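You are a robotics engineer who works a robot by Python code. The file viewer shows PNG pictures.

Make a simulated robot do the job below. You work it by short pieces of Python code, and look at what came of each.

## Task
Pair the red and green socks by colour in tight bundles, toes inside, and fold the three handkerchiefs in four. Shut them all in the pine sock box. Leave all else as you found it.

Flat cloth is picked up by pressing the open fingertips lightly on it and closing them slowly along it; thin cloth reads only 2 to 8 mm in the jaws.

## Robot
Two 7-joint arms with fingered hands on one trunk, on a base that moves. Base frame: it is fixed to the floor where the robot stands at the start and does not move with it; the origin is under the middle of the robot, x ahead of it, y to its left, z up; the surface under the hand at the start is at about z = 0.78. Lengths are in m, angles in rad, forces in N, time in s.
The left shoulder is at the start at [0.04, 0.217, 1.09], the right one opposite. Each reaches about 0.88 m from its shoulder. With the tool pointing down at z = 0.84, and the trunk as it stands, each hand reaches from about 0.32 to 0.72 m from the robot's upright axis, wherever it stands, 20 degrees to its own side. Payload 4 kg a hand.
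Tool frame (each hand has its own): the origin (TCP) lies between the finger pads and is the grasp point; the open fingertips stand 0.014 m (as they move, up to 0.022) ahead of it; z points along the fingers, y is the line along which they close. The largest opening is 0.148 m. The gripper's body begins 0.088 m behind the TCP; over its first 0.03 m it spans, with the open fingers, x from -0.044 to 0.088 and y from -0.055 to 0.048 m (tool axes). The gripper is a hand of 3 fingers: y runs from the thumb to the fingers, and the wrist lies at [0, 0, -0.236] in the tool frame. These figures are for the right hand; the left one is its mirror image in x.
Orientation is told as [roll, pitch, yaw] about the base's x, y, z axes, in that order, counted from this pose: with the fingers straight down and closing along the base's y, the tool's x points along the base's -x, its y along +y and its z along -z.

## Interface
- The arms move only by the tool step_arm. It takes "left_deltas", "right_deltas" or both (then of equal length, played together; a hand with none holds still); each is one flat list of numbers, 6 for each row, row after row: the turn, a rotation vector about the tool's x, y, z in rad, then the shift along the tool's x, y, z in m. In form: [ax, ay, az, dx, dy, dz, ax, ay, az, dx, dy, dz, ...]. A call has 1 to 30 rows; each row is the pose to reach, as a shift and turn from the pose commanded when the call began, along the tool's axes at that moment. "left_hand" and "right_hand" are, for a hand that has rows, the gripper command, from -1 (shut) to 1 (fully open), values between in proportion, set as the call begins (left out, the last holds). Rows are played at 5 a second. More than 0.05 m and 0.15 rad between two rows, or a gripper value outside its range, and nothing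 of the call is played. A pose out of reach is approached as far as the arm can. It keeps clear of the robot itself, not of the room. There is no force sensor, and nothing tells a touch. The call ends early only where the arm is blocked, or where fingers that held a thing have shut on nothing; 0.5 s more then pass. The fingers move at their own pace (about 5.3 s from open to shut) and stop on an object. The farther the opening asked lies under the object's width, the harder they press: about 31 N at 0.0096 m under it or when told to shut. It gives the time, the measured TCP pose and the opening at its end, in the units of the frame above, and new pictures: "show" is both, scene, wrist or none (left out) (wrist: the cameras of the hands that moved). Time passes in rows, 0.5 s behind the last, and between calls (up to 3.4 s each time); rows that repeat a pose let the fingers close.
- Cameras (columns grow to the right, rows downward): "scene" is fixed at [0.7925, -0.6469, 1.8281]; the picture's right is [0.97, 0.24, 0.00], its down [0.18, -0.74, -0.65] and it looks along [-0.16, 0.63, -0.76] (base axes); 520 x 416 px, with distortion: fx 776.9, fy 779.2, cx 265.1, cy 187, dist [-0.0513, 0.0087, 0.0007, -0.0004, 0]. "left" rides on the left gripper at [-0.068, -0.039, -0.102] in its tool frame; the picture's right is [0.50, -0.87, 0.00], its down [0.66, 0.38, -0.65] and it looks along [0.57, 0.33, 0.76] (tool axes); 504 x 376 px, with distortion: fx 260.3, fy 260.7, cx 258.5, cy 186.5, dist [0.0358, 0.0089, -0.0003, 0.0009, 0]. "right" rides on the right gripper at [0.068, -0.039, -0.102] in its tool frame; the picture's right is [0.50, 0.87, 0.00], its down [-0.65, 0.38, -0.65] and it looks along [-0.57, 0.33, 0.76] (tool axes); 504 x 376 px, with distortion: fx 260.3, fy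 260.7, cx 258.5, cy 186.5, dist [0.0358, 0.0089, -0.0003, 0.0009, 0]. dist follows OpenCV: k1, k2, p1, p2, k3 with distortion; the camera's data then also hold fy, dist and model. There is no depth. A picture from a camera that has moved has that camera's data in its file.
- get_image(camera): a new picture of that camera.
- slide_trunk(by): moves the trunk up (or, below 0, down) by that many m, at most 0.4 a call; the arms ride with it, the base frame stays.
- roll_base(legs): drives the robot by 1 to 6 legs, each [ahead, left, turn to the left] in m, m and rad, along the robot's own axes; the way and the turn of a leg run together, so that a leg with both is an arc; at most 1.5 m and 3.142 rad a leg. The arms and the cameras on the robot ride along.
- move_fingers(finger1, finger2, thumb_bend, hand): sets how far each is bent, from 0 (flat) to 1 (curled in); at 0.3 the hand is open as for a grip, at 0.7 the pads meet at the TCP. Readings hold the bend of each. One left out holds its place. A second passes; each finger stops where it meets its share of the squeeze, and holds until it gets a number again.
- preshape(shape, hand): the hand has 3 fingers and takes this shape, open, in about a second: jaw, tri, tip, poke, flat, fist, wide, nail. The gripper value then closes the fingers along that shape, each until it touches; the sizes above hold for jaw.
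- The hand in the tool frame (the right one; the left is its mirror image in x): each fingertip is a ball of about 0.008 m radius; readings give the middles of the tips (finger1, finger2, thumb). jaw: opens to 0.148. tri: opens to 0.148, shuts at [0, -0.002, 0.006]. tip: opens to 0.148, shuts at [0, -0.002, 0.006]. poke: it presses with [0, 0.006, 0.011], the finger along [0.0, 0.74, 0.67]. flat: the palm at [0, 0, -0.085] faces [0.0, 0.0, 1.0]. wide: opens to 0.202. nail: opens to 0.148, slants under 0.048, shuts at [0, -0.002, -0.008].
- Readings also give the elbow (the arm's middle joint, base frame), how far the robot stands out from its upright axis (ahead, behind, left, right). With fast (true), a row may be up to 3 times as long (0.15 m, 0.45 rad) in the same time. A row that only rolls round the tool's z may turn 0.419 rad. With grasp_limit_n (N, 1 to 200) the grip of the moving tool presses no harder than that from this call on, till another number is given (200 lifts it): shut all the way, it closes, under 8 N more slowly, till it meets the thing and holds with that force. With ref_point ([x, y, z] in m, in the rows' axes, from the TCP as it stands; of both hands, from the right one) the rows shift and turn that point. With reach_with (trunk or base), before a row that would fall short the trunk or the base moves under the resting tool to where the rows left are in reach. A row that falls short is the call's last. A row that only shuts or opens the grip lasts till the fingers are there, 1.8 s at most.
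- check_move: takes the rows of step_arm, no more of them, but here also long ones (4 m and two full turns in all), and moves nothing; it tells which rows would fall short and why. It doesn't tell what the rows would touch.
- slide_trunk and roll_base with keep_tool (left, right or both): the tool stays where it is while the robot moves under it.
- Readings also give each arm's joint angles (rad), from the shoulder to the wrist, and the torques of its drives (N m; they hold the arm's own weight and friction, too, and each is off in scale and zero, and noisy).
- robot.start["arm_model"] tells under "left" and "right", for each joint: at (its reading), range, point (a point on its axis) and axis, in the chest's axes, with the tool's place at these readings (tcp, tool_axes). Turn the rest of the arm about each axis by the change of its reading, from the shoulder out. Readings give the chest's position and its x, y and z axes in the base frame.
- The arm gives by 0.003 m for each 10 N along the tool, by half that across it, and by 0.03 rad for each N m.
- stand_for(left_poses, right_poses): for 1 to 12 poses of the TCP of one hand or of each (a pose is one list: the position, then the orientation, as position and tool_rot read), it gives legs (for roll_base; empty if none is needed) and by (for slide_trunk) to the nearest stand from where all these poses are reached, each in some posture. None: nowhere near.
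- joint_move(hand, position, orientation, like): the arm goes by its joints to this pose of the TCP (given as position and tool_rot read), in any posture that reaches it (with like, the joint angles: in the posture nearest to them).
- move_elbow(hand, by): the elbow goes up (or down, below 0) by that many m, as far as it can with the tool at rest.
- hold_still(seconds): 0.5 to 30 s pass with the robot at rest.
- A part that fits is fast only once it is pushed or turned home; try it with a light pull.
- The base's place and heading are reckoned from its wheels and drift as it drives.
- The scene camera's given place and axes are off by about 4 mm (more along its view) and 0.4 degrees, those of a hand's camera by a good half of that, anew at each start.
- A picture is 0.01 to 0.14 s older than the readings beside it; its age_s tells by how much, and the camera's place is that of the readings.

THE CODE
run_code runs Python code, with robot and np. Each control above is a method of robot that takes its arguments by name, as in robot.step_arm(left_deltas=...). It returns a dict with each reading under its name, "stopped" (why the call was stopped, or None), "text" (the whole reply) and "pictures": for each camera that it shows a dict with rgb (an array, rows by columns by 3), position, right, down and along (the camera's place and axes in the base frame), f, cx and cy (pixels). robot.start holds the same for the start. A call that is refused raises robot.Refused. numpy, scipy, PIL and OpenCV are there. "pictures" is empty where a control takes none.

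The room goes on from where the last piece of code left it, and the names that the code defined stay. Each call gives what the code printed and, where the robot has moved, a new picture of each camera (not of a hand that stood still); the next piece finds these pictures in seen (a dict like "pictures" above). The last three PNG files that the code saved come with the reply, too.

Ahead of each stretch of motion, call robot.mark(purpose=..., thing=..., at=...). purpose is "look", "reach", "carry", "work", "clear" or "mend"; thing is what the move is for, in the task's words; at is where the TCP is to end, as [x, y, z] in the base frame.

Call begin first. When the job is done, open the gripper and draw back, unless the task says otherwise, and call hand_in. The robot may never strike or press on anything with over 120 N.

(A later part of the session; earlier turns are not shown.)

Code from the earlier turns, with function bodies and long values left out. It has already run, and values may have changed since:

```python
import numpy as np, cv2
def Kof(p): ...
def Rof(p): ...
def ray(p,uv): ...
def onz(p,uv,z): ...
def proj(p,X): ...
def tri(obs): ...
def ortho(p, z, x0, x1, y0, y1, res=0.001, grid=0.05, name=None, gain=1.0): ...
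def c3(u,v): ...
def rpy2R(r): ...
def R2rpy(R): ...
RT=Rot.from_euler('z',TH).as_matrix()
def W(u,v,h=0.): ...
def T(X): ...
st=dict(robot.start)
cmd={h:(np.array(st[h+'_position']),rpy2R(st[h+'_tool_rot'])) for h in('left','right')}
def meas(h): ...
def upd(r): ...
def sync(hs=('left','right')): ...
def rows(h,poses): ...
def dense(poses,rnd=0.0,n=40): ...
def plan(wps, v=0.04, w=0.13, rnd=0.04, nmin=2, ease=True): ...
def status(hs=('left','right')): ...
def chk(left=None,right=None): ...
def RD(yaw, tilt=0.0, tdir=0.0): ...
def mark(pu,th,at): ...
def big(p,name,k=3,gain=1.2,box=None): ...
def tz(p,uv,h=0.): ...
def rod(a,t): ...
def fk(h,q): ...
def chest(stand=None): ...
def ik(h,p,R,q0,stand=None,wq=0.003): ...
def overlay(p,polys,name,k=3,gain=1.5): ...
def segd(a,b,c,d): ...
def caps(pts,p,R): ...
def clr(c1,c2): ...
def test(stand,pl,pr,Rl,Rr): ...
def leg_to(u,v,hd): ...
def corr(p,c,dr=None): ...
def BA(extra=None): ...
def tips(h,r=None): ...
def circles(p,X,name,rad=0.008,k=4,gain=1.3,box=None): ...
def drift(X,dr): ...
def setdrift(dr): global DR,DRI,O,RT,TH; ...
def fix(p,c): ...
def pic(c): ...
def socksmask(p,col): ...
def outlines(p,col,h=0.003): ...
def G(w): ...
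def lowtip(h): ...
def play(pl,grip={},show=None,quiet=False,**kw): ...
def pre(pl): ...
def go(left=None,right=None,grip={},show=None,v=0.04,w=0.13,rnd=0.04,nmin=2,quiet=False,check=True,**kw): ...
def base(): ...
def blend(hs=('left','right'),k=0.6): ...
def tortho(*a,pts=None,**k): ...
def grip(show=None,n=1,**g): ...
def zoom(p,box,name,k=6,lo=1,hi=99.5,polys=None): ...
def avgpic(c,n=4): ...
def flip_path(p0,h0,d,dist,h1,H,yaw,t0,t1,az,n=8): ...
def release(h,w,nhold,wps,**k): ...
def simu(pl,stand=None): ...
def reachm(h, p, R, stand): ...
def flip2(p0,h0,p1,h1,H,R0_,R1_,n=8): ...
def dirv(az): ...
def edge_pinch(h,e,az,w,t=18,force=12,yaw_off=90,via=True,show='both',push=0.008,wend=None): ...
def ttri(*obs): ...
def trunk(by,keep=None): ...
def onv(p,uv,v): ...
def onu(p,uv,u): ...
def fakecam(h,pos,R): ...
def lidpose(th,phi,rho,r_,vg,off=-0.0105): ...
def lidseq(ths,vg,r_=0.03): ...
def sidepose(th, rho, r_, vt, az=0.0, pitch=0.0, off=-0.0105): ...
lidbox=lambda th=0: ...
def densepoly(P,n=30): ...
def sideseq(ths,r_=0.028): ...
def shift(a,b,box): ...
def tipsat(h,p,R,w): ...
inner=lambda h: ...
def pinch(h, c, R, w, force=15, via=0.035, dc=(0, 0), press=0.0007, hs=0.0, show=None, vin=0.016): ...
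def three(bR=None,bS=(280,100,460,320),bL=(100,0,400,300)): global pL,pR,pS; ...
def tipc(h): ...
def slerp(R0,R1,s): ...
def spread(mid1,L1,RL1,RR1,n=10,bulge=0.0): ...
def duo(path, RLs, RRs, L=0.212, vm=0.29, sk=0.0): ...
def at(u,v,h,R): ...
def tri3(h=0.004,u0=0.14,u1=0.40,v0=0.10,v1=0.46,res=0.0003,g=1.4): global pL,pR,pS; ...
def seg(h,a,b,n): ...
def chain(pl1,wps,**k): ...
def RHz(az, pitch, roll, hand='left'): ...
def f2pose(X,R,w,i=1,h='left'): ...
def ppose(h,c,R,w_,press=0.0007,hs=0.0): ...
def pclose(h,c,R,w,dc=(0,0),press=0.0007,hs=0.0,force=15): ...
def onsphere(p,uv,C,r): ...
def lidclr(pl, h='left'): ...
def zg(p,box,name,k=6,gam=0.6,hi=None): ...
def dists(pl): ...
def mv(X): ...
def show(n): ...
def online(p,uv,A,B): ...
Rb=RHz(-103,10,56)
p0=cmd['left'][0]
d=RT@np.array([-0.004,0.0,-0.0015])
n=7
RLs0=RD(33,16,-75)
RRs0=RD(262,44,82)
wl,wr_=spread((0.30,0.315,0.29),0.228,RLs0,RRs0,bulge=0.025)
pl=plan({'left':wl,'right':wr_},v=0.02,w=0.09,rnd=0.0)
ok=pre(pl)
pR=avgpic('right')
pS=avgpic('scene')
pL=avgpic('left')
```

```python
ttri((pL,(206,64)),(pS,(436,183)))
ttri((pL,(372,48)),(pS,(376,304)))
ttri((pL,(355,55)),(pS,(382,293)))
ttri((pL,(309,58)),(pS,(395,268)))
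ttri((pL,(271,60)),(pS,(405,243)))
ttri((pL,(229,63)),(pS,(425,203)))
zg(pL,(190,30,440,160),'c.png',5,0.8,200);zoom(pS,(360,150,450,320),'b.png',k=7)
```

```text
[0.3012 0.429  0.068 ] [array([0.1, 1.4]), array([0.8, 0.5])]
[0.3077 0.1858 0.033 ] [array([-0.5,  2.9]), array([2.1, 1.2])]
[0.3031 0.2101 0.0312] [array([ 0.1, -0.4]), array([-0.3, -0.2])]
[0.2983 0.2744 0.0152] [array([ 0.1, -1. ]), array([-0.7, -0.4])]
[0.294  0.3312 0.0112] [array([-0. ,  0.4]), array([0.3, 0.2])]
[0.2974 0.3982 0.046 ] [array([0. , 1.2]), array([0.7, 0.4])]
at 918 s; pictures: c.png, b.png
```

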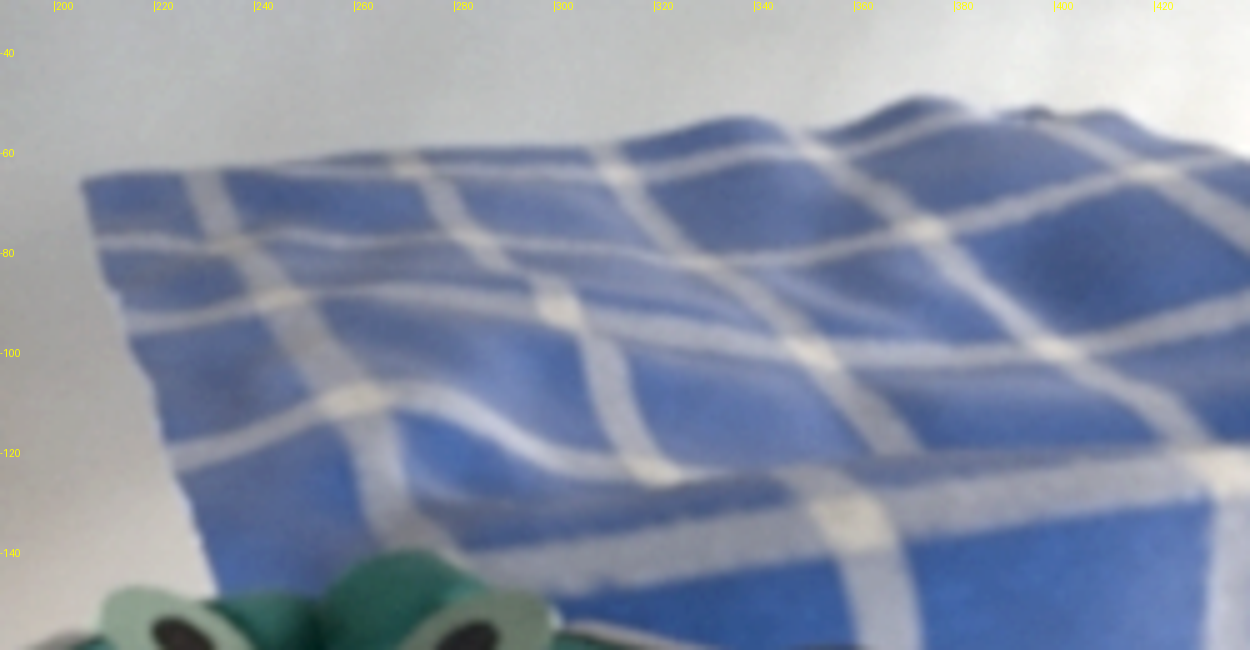

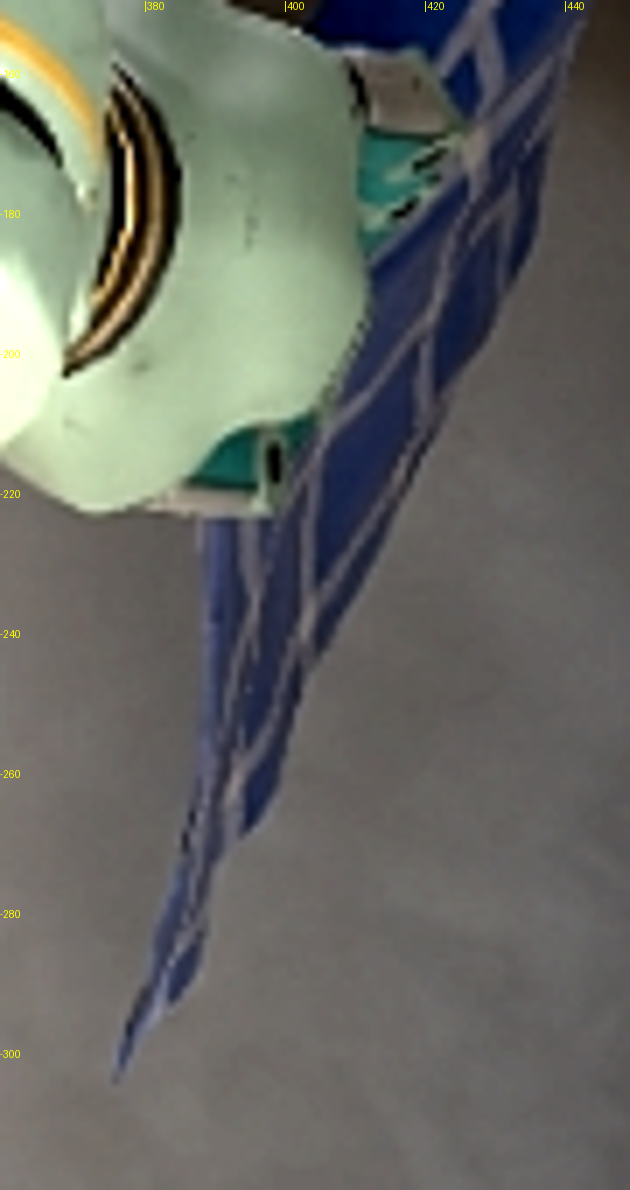

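```python
for a,b in [((206,65),(436,184)),((229,63),(431,194)),((271,60),(419,214)),((309,58),(403,246)),((348,55),(391,269)),((393,52),(381,293)),((411,51),(376,304))]:
    ttri((pL,a),(pS,b))
print('top edge')
for a,b in [((367,169),(433,104)),((437,163),(417,131))]: ttri((pL,a),(pS,b))
for a,b in [((359,132),(444,119)),((434,125),(431,143))]: ttri((pL,a),(pS,b))
```

```text
[0.3007 0.4289 0.0661] [array([0. , 0.5]), array([0.3, 0.2])]
[0.3024 0.4022 0.0683] [array([0., 1.]), array([0.6, 0.3])]
[0.3035 0.351  0.0705] [array([-0.1,  2.7]), array([1.6, 0.9])]
[0.3023 0.2926 0.0529] [array([-0.2,  1.8]), array([1.2, 0.7])]
[0.3051 0.2389 0.0583] [array([-0.4,  2.4]), array([1.6, 0.9])]
[0.311  0.1821 0.0728] [array([-0.3,  1.5]), array([1. , 0.6])]
[0.3127 0.1584 0.0772] [array([-0.3,  1.1]), array([0.8, 0.4])]
top edge
[0.2861 0.3613 0.2926] [array([-1.5,  8.4]), array([2.3, 2.7])]
[0.2837 0.3054 0.2891] [array([-1. ,  4.1]), array([1.3, 1.4])]
[0.3045 0.3609 0.2752] [array([-0.8,  4.5]), array([1.4, 1.3])]
[0.3055 0.3072 0.2761] [array([-0.8,  3.1]), array([1.1, 0.9])]
at 918 s; pictures: none, as the robot has not moved
```

```python
vm=0.315;Lb=0.228
RLa2=RD(33,16,-110);RRa2=RD(262,42,86)
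wl,wr_=duo([(0.178,0.268)],RLa2,RRa2,L=Lb,vm=vm)
pl=plan({'left':wl,'right':wr_},v=0.018,w=0.06,rnd=0.01);ok=pre(pl);print(ok,dists(pl));simu(pl)
if ok:
    mark('carry','blue handkerchief',wl[-1][0]);play(pl)
    print(st['left_fingertips'],st['right_fingertips'])
```

```text
True [0.228, 0.228, 0.228, 0.228, 0.228, 0.228, 0.228, 0.228, 0.228]
[(0, 0, 210), (0, 0, 210), (0, 0, 210), (0, 0, 209), (0, 0, 209), (0, 0, 209), (0, 0, 208), (0, 0, 208), (0, 0, 208)]
{'left': array([ 1.7661,  0.8632, -1.3987,  1.9609, -1.7825,  1.949 , -0.3845]), 'right': array([ 1.8095,  0.8006, -1.6337,  2.0062, -1.353 ,  1.0864, -2.2762])}
left T [0.1787 0.4299 0.2741] err mm [-0.1 -0.6  0.3] rot err 0.006 w 0.0 q [1.758, 0.867, -1.393, 1.986, -1.789, 1.937, -0.356] elb [0.0798 0.7353 0.424 ]
right T [0.1774 0.1958 0.2729] err mm [-0.7 -1.   0.4] rot err 0.007 w 0.0 q [1.805, 0.812, -1.635, 2.025, -1.358, 1.077, -2.276] elb [ 0.0156 -0.2     0.432 ]
[[-0.0005, 0.0056, 0.0055], [0.0112, 0.0024, 0.0085], [-0.0002, -0.006, 0.0061]] [[0.0095, 0.0069, 0.0079], [-0.0043, 0.0087, 0.006], [-0.0001, -0.004, 0.0073]]
at 921 s; pictures: scene, right, left
```

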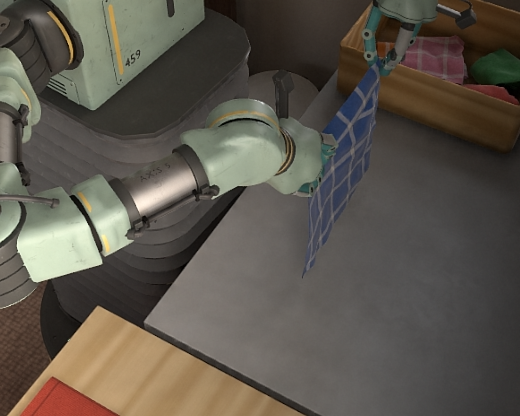

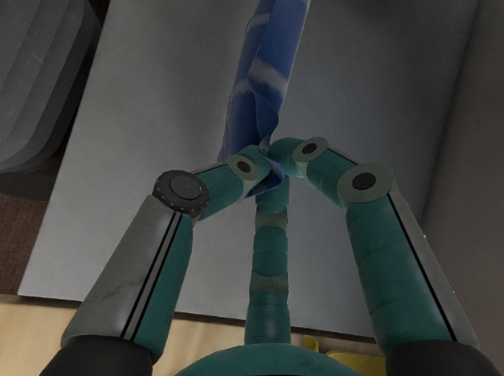

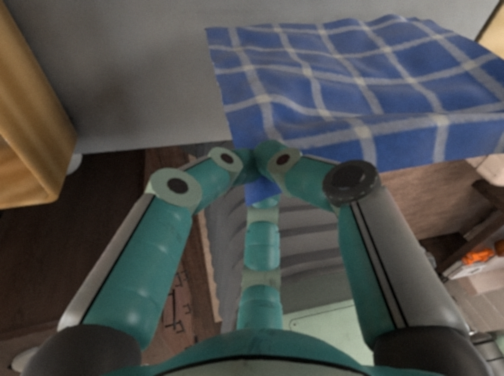

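```python
pR=avgpic('right');pS=avgpic('scene');pL=avgpic('left')
zoom(pS,(230,60,410,330),'b.png',k=4);zg(pL,(160,0,504,220),'c.png',4,0.8,200)
```

```text
at 923 s; pictures: b.png, c.png
```

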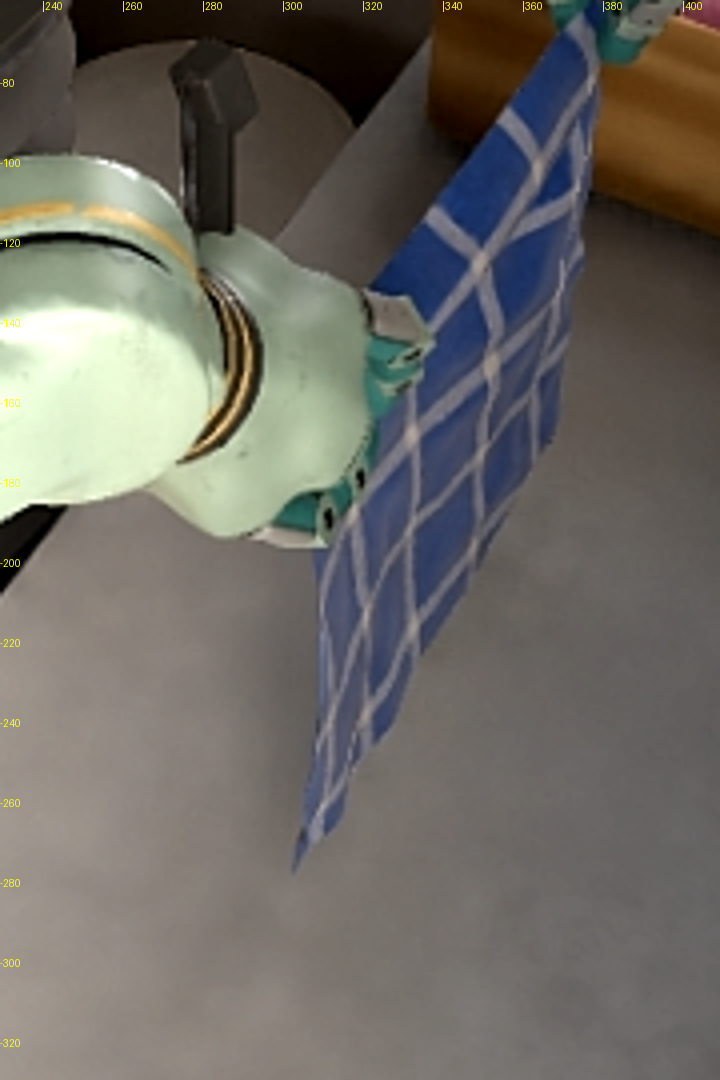

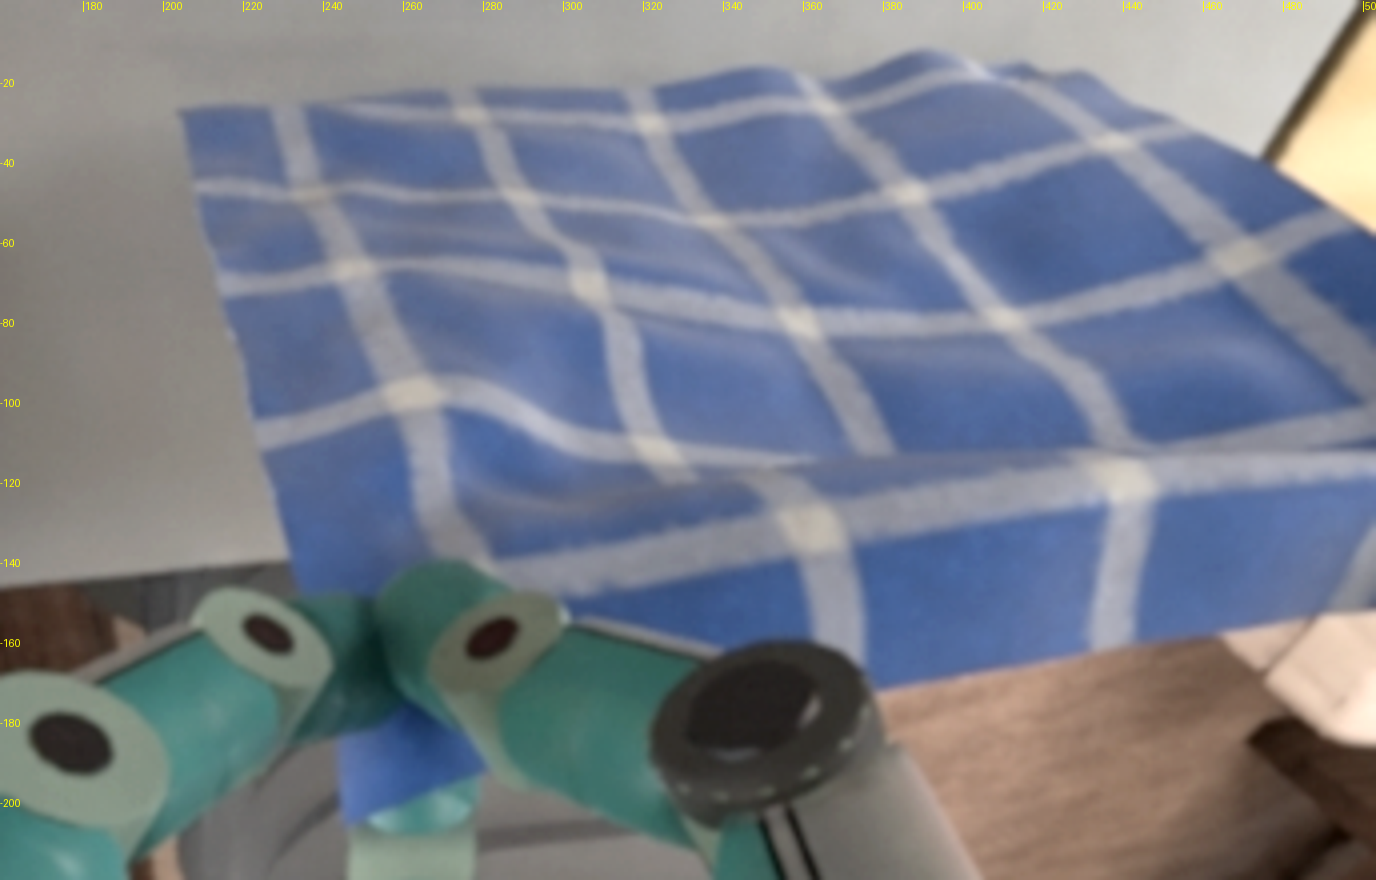

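```python
path=[(0.181,0.267,0.002),(0.198,0.261,0.005),(0.238,0.246,0.008),(0.280,0.224,0.009),(0.305,0.204,0.008),(0.320,0.190,0.006),(0.327,0.183,0.005)]
n=len(path)
RLs=[slerp(RLa2,RD(33,15,-90),(i+1)/n) for i in range(n)];RRs=[slerp(RRa2,RD(260,39,78),(i+1)/n) for i in range(n)]
wl=[at(u,vm+Lb/2,h,R) for (u,h,d),R in zip(path,RLs)]
wr_=[at(u,vm-Lb/2,h-d,R) for (u,h,d),R in zip(path,RRs)]
pl={'left':wl,'right':wr_};ok=pre(pl);print(ok,dists(pl));simu(pl)
if ok:
    mark('work','blue handkerchief',wl[-1][0]);play(pl)
    print(st['left_fingertips'],st['right_fingertips'])
    tri3(0.004,0.14,0.42,0.14,0.49)
```

```text
True [0.228, 0.228, 0.228, 0.228, 0.228, 0.228, 0.228]
[(0, 0, 207), (0, 0, 207), (0, 0, 206), (0, 0, 206), (0, 0, 205), (0, 0, 204), (0, 0, 203)]
{'left': array([ 1.6258,  0.6901, -1.5152,  1.4607, -1.914 ,  1.7674, -0.6875]), 'right': array([ 1.6329,  0.5524, -1.6948,  1.4493, -1.3758,  1.0876, -2.6111])}
left T [0.3266 0.4305 0.1893] err mm [-0.4  0.   0.5] rot err 0.006 w 0.0 q [1.623, 0.7, -1.513, 1.496, -1.923, 1.761, -0.66] elb [0.1213 0.6848 0.388 ]
right T [0.3262 0.1962 0.183 ] err mm [-0.4 -1.1  0.3] rot err 0.005 w 0.0 q [1.62, 0.569, -1.677, 1.482, -1.407, 1.082, -2.59] elb [ 0.0794 -0.132   0.383 ]
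[[-0.0005, 0.0056, 0.0055], [0.0105, 0.002, 0.0096], [-0.0002, -0.006, 0.0061]] [[0.0095, 0.0069, 0.0079], [-0.0043, 0.0087, 0.006], [-0.0001, -0.004, 0.0073]]
at 925 s; pictures: scene, right, left, a.png, b.png, c.png
```

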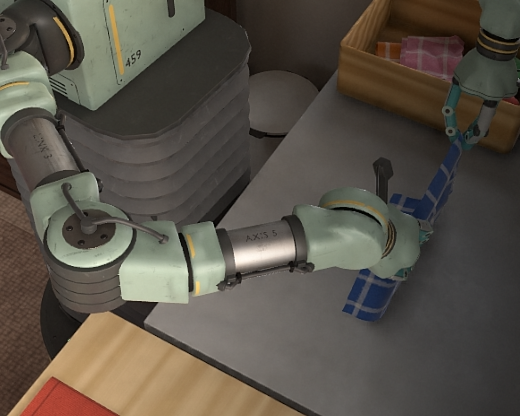

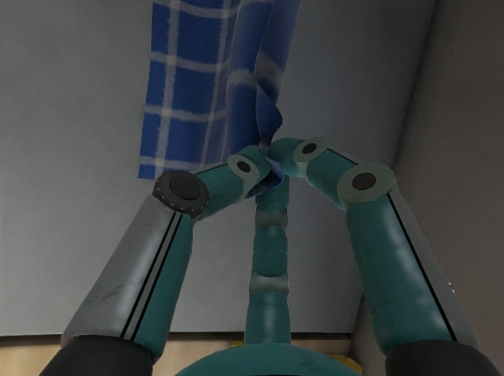

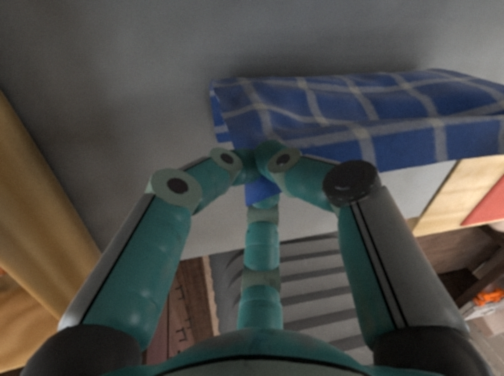

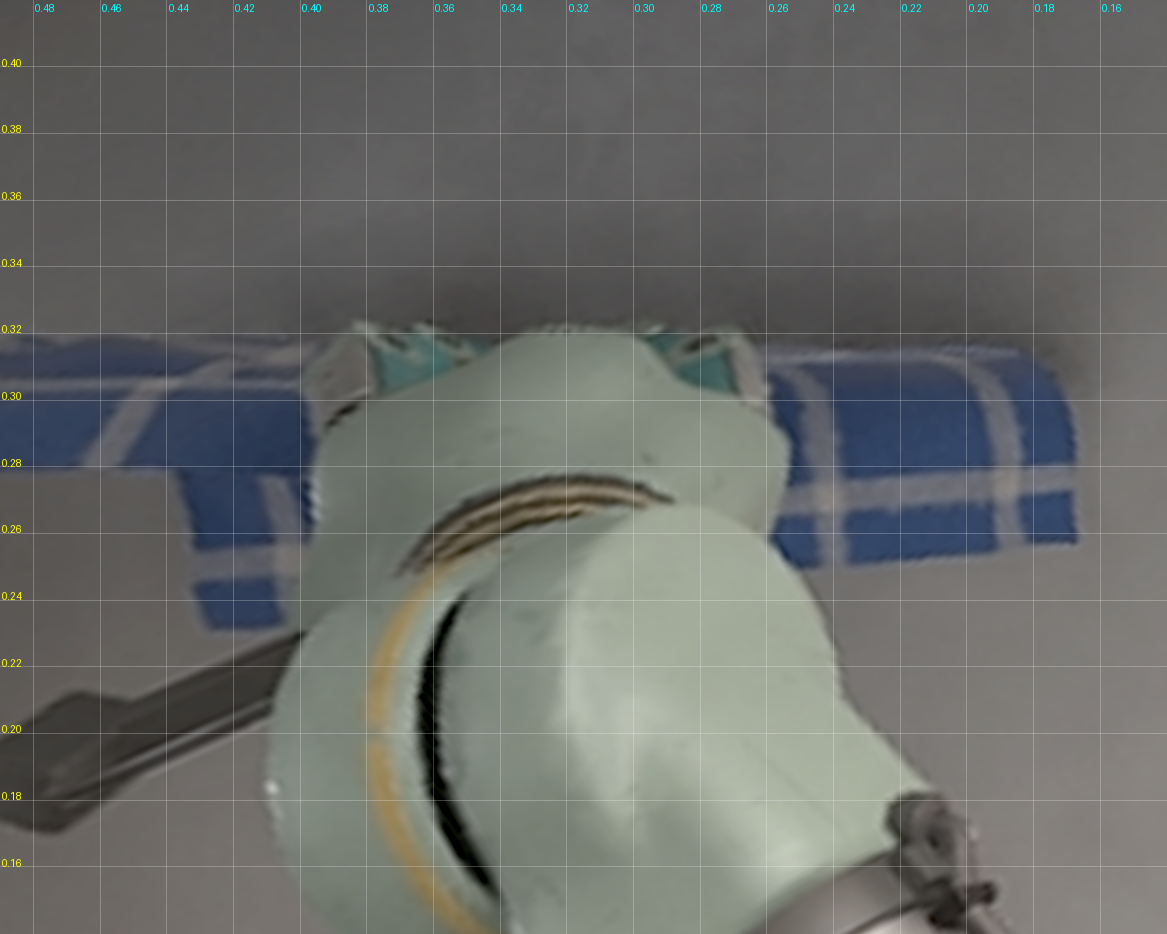

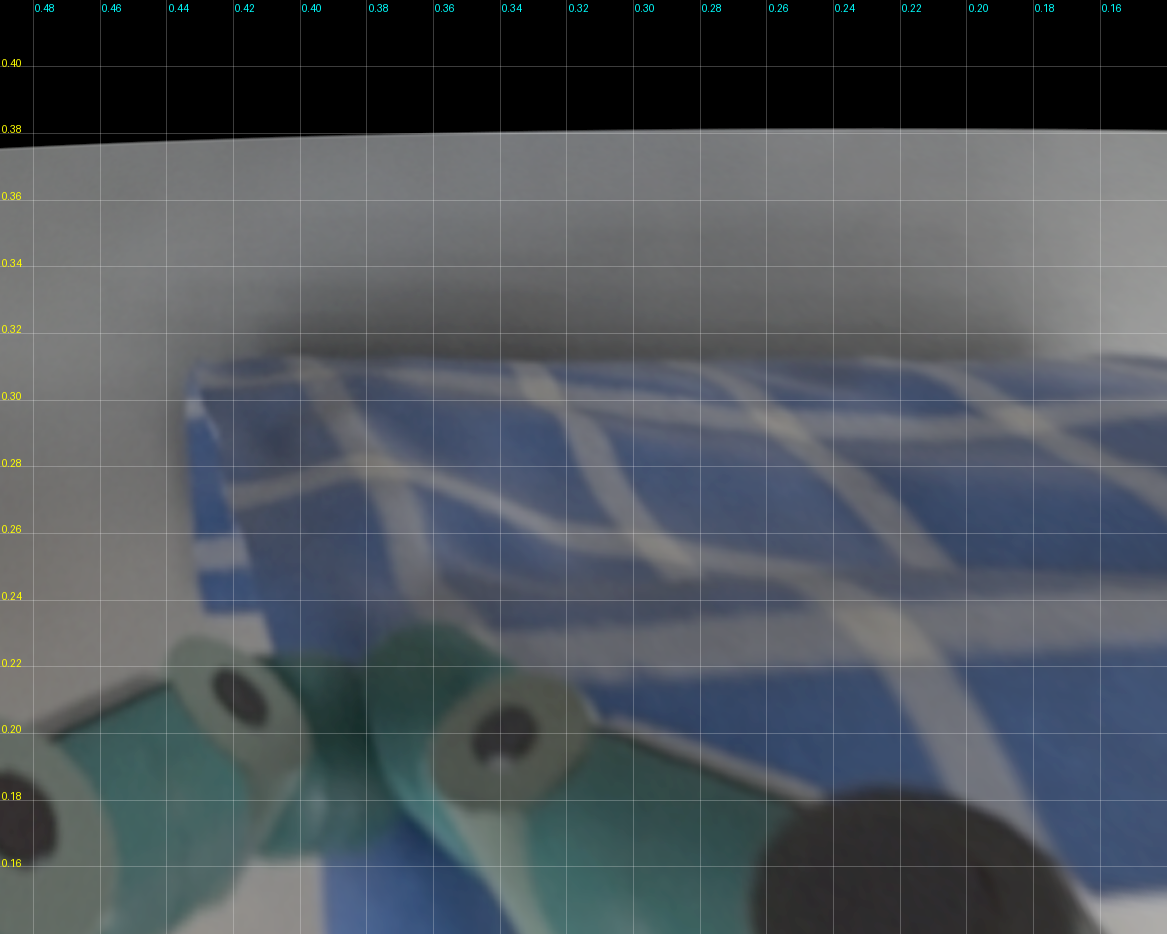

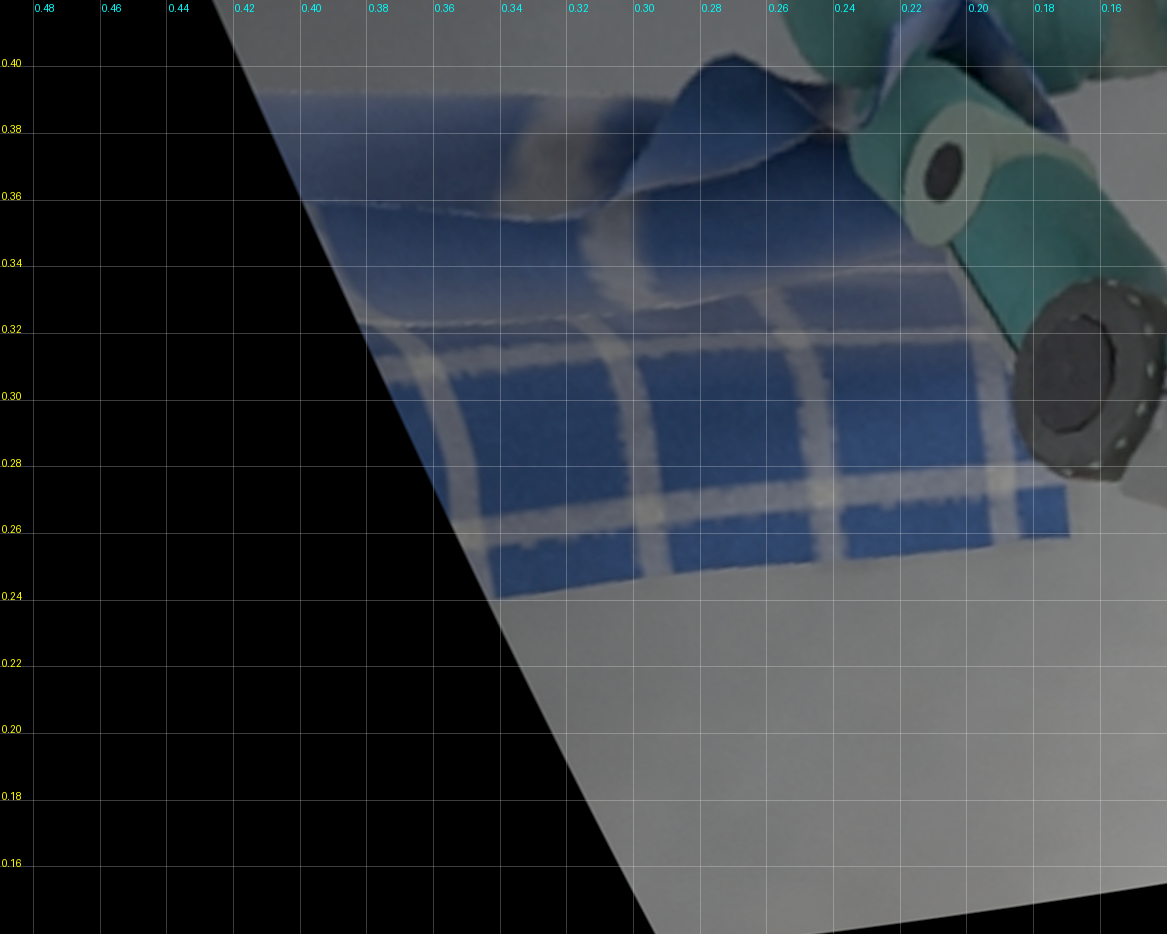

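```python
a=np.array([0.996,0.092]);BL=np.array([0.234,0.415]);BR=np.array([0.258,0.188])
SL=[(0.132,0.155),(0.168,0.116),(0.132,0.106),(0.088,0.076),(0.058,0.044),(0.036,0.028)]
SR=[(0.112,0.143),(0.153,0.102),(0.122,0.093),(0.084,0.066),(0.058,0.041),(0.038,0.028)]
RLs=[RD(34,15,-75),RD(35,17,-50),RD(36,19,-38),RD(37,21,-30),RD(38,22,-27),RD(38,23,-25)]
RRs=[RD(261,38,72),RD(262,37,66),RD(264,36,60),RD(267,36,55),RD(269,36,52),RD(271,36,50)]
wl=[at(*(BL+s*a),h,R) for (s,h),R in zip(SL,RLs)];wr_=[at(*(BR+s*a),h,R) for (s,h),R in zip(SR,RRs)]
pl=plan({'left':wl,'right':wr_},v=0.016,w=0.08,rnd=0.012);ok=pre(pl);print(ok,len(pl['left']),dists(pl));simu(pl);lidclr(pl)
if ok:
    mark('work','blue handkerchief',wl[-1][0]);play(pl)
    print(st['left_fingertips'],st['right_fingertips'])
    tri3(0.006,0.18,0.42,0.13,0.48)
```

```text
True 19 [0.228, 0.228, 0.229, 0.229, 0.229, 0.229, 0.229, 0.229, 0.229, 0.229, 0.229, 0.229, 0.228, 0.228, 0.228, 0.228, 0.228, 0.228, 0.228]
[(0, 0, 203), (0, 0, 202), (0, 0, 202), (0, 0, 201), (0, 0, 200), (0, 0, 198), (0, 0, 196), (0, 0, 194), (0, 0, 190), (0, 0, 188), (0, 0, 186), (0, 0, 184), (0, 0, 183), (0, 0, 182), (0, 0, 180), (0, 0, 179), (0, 0, 178), (0, 0, 177), (0, 0, 177)]
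{'left': array([ 1.2669,  0.8078, -1.5752,  2.0289, -2.602 ,  1.4436,  0.0728]), 'right': array([ 1.4427,  0.5983, -1.87  ,  1.7759, -2.2196,  0.7427, -2.0413])}
[(103, 167, 0), (100, 164, 0), (96, 159, 0), (93, 154, 0), (90, 149, 0), (88, 142, 0), (87, 136, 0), (89, 131, 0), (103, 130, 0), (116, 130, 0), (124, 129, 0), (130, 127, 0), (137, 126, 0), (144, 125, 0), (150, 124, 0), (156, 115, 0), (164, 106, 0), (171, 100, 0), (175, 98, 0)]
[ 1.27  0.81 -1.58  2.03 -2.6   1.44  0.07]
left T [0.2681 0.4196 0.034 ] err mm [0.5 0.2 0.5] rot err 0.005 w 0.0 q [1.267, 0.812, -1.592, 2.039, -2.613, 1.428, 0.094] elb [0.0864 0.7195 0.289 ]
right T [0.2939 0.1885 0.0337] err mm [ 0.3 -0.4  0.8] rot err 0.005 w 0.0 q [1.464, 0.595, -1.916, 1.782, -2.224, 0.705, -1.997] elb [ 0.0705 -0.1407  0.328 ]
[[-0.0005, 0.0056, 0.0055], [0.0105, 0.002, 0.0096], [0.0001, -0.006, 0.006]] [[0.0096, 0.0049, 0.0081], [-0.0043, 0.0087, 0.006], [-0.0001, -0.004, 0.0073]]
at 930 s; pictures: scene, right, left, a.png, b.png, c.png
```

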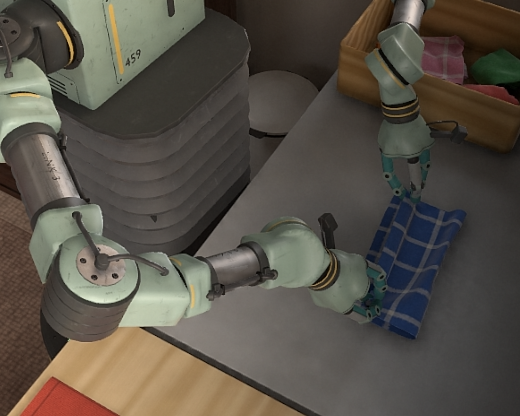

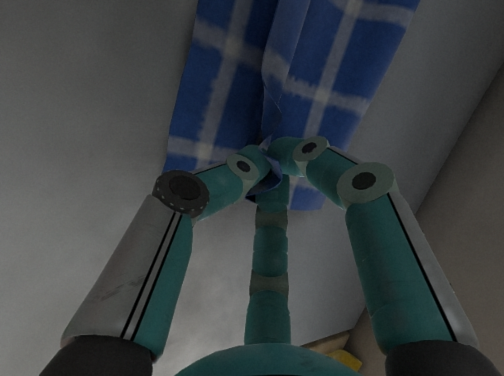

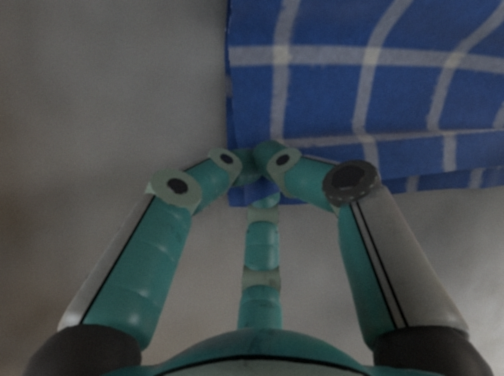

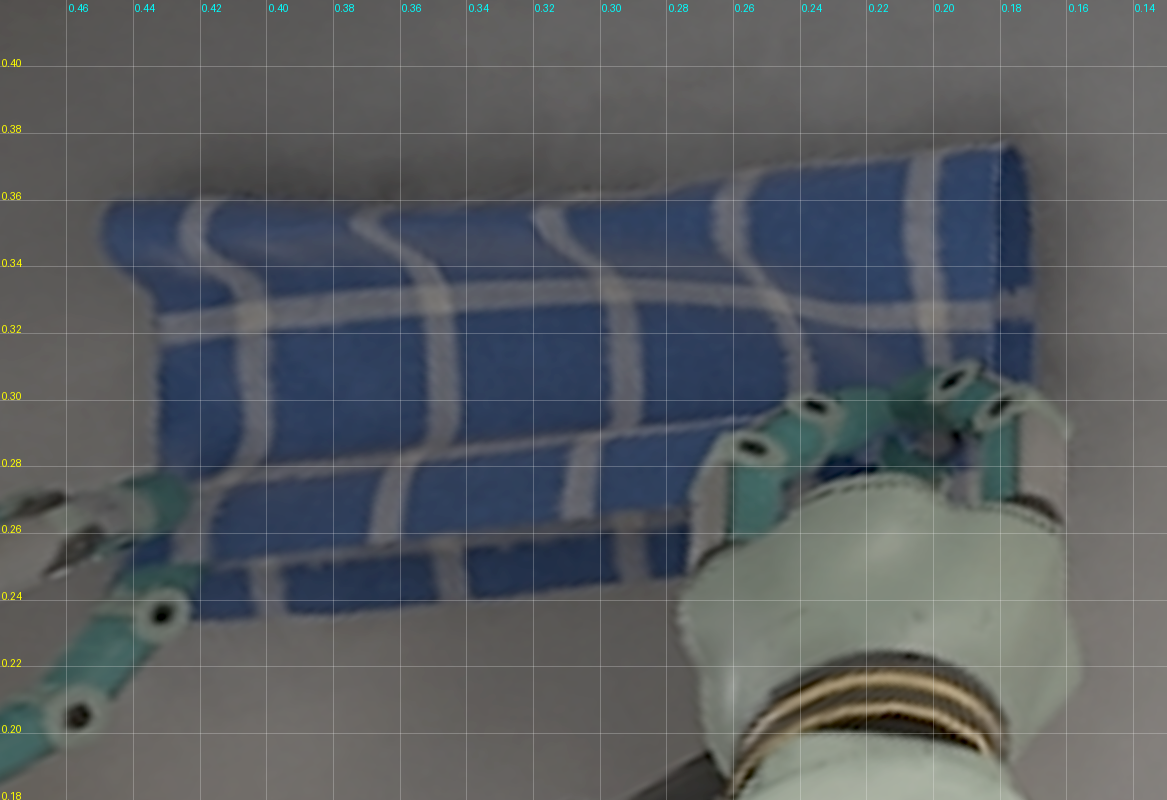

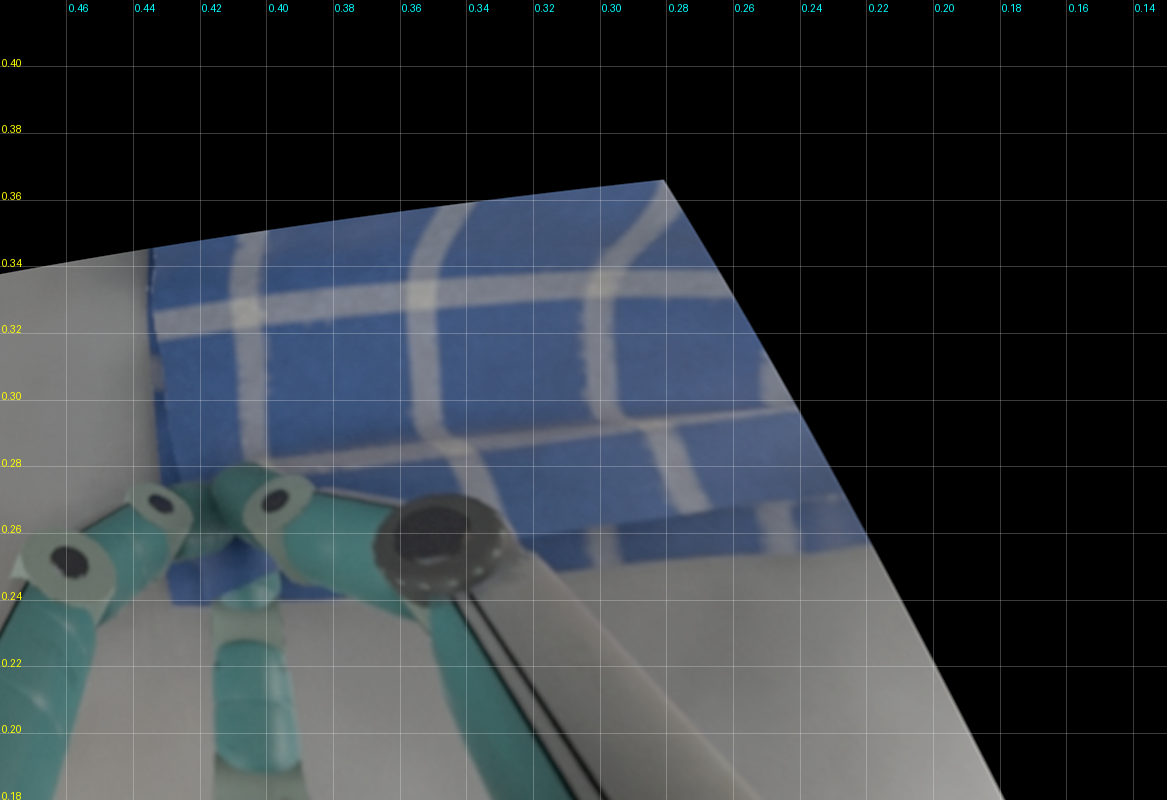

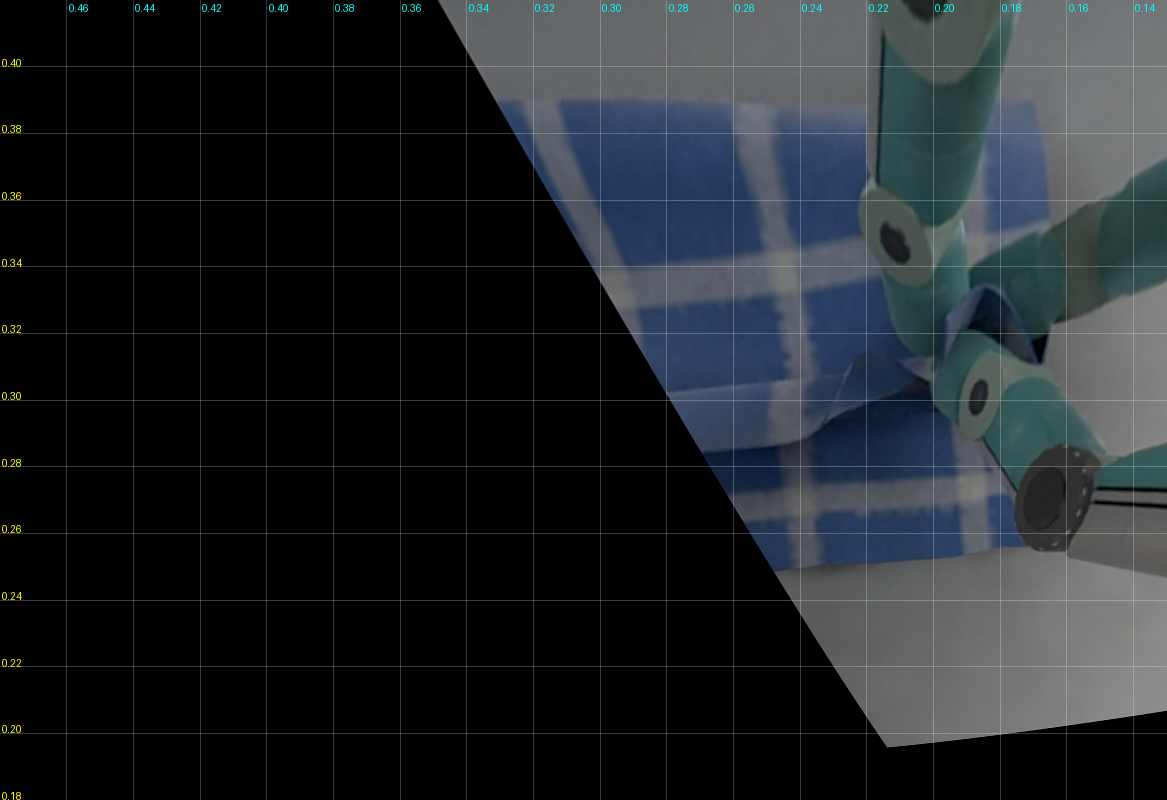

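```python
RLx=cmd['left'][1];RRx=cmd['right'][1]
wl=[at(0.256,0.4175,0.0195,RLx)];wr_=[at(0.287,0.190,0.0215,RRx)]
mark('work','blue handkerchief',wl[-1][0]);go(left=wl,right=wr_,v=0.012)
L0=T(tipc('left'));R0=T(tipc('right'))
pl1={'left':[at(*(L0+np.array([-0.0013*i,0.0005*i,0.0016*i])),RLx) for i in range(1,7)],
     'right':[at(*(R0+np.array([-0.0024*i,-0.0012*i,0.002*i])),RRx) for i in range(1,7)]}
RC4=RD(94)
wl=[at(L0[0]-0.03,L0[1]+0.012,0.048,RLx),at(0.255,0.42,0.092,RD(54,14,-25)),at(0.35,0.318,0.09,RC4)]
wr_=[at(R0[0]-0.046,R0[1]-0.026,0.045,RRx),at(0.225,0.115,0.095,RD(240,32,50)),at(0.22,0.06,0.145,RD(200,26,50))]
pl=chain(pl1,{'left':wl,'right':wr_},v=0.022,w=0.11,rnd=0.025)
ok=pre(pl);print(ok,len(pl['left']));simu(pl)
if ok:
    mark('clear','blue handkerchief',wl[-1][0]);play(pl,grip={'left':G(0.058),'right':G(0.04)})
    tri3(0.006,0.18,0.42,0.13,0.48)
```

```text
left T [0.255  0.4185 0.0253] err mm [ 1.1 -0.3  0.3] rot err 0.004 w 0.0 q [1.243, 0.817, -1.602, 2.075, -2.658, 1.435, 0.129] elb [0.0827 0.7216 0.283 ]
right T [0.2858 0.1873 0.0277] err mm [ 1.  -0.3  1.3] rot err 0.006 w 0.0 q [1.447, 0.607, -1.915, 1.806, -2.271, 0.71, -1.967] elb [ 0.0672 -0.1438  0.323 ]
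True 22
[(0, 0, 180), (0, 0, 181), (0, 0, 183), (0, 0, 184), (0, 0, 186), (0, 0, 188), (0, 0, 193), (0, 0, 204), (0, 0, 216), (0, 0, 221), (0, 0, 227), (0, 0, 233), (0, 0, 238), (0, 0, 243), (0, 0, 239), (0, 0, 232), (0, 0, 227), (0, 0, 223), (0, 0, 220), (0, 0, 219), (0, 0, 220), (0, 0, 220)]
{'left': array([ 1.4571,  0.2581, -1.4851,  1.1569, -2.3145,  1.9205,  0.4251]), 'right': array([ 1.6574,  0.9722, -1.7189,  2.0575, -1.9616,  1.2116, -1.2339])}
left T [0.3505 0.3188 0.0961] err mm [0.7 0.6 0.1] rot err 0.003 w 0.0575 q [1.452, 0.271, -1.484, 1.189, -2.321, 1.918, 0.447] elb [0.1686 0.5371 0.331 ]
right T [0.2185 0.0576 0.1507] err mm [ 0.1 -0.4  0.3] rot err 0.002 w 0.04 q [1.667, 0.977, -1.738, 2.075, -1.969, 1.196, -1.216] elb [-0.0253 -0.2387  0.388 ]
at 937 s; pictures: scene, right, left, a.png, b.png, c.png
```

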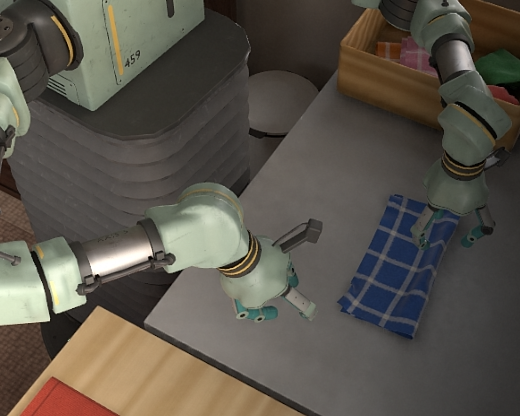

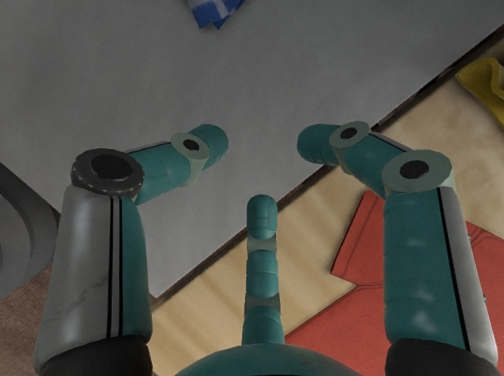

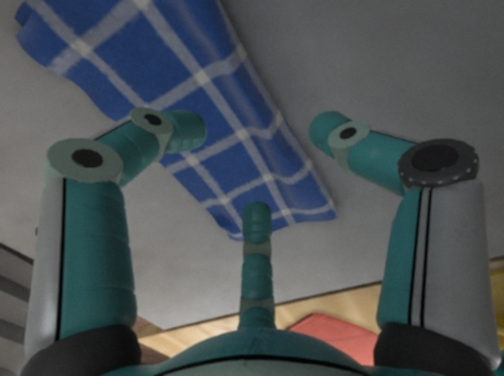

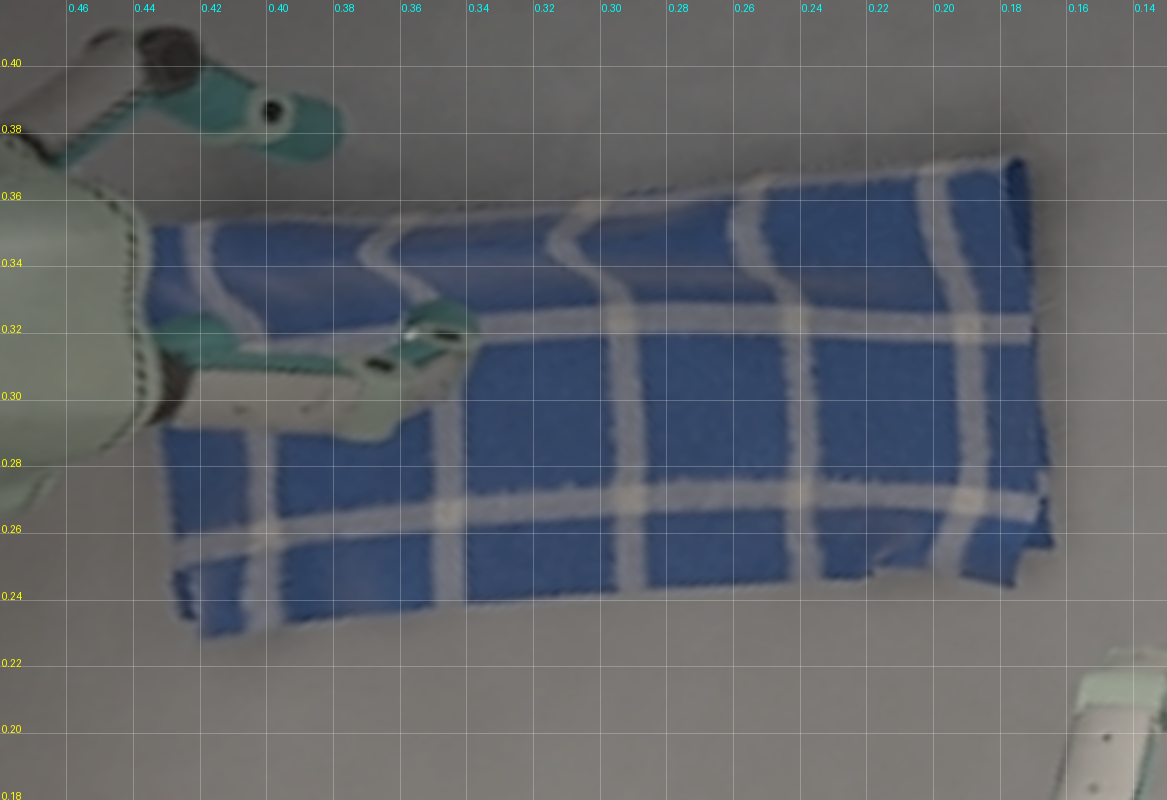

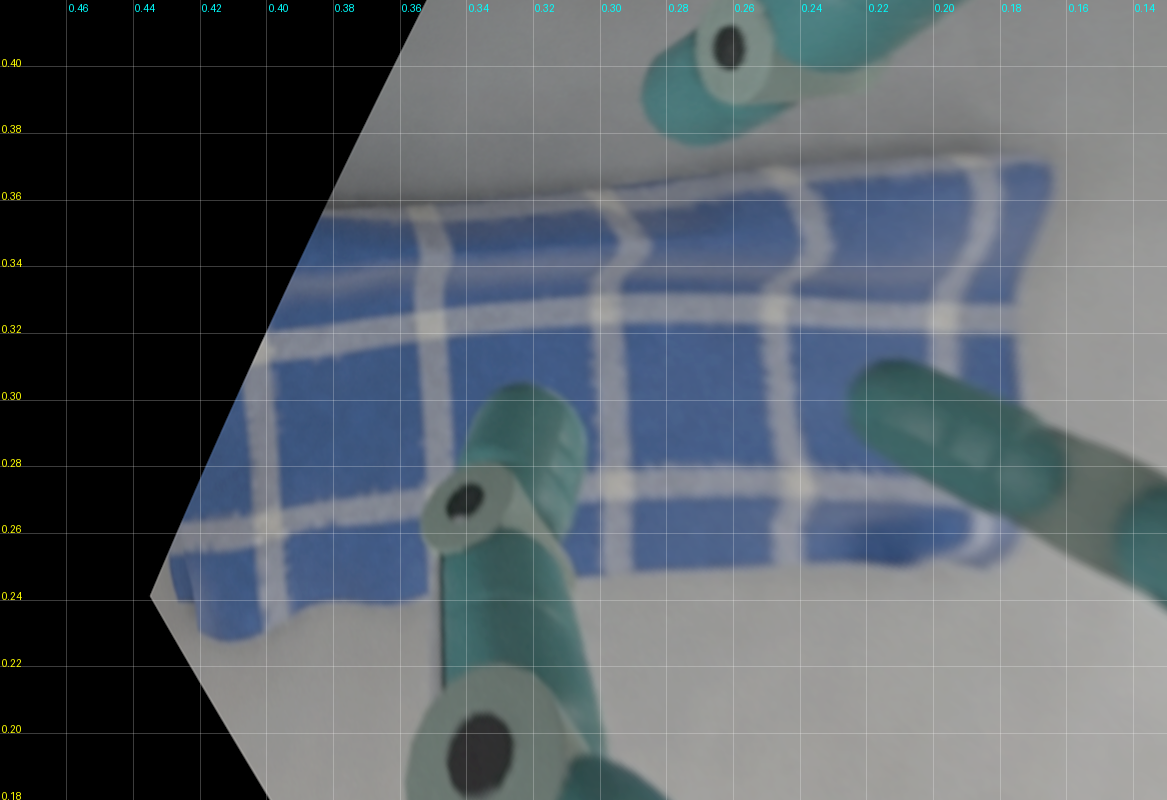

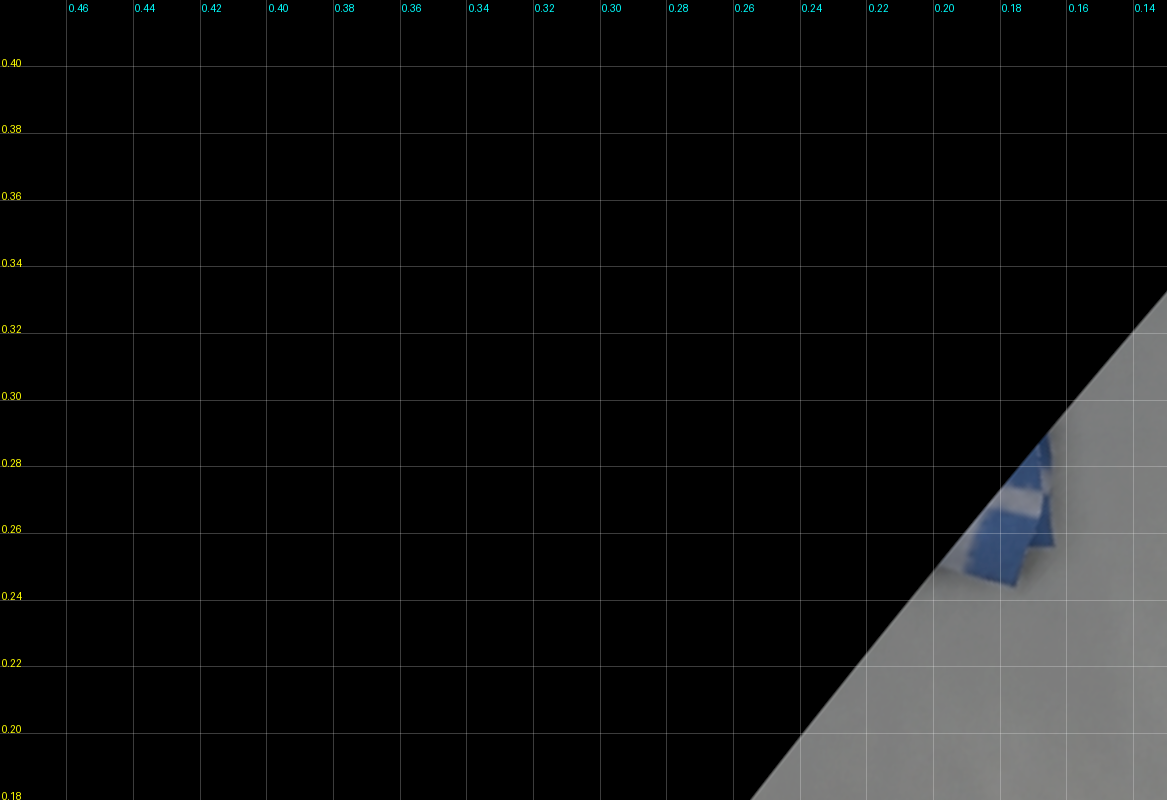

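```python
mark('reach','blue handkerchief',W(0.354,0.304,0.012))
r=pinch('left',(0.3685,0.3053),RC4,0.058,via=0.03,dc=(-0.0145,-0.001),press=0.002)
pL=avgpic('left');pS=avgpic('scene')
zg(pL,(130,20,390,280),'a.png',4,0.8,200);zoom(pS,(330,170,490,350),'b.png',k=6)
```

```text
left T [0.3699 0.3061 0.0167] err mm [1.6 0.4 2.5] rot err 0.003 w 0.0578 q [1.33, 0.161, -1.492, 0.934, -2.332, 1.756, 0.389] elb [0.1633 0.4971 0.287 ]
[0.0031 0.0025 0.0031]
left T [0.3556 0.304  0.0173] err mm [ 1.4 -0.7  3.1] rot err 0.002 w 0.0 q [1.323, 0.194, -1.496, 1.04, -2.346, 1.766, 0.454] elb [0.1618 0.5091 0.284 ]
[[-0.0126, 0.0074, 0.0061], [0.0068, 0.0043, 0.0069], [0.0, -0.0053, 0.006]] [0.0032 0.0024 0.0033]
at 942 s; pictures: scene, left, a.png, b.png
```

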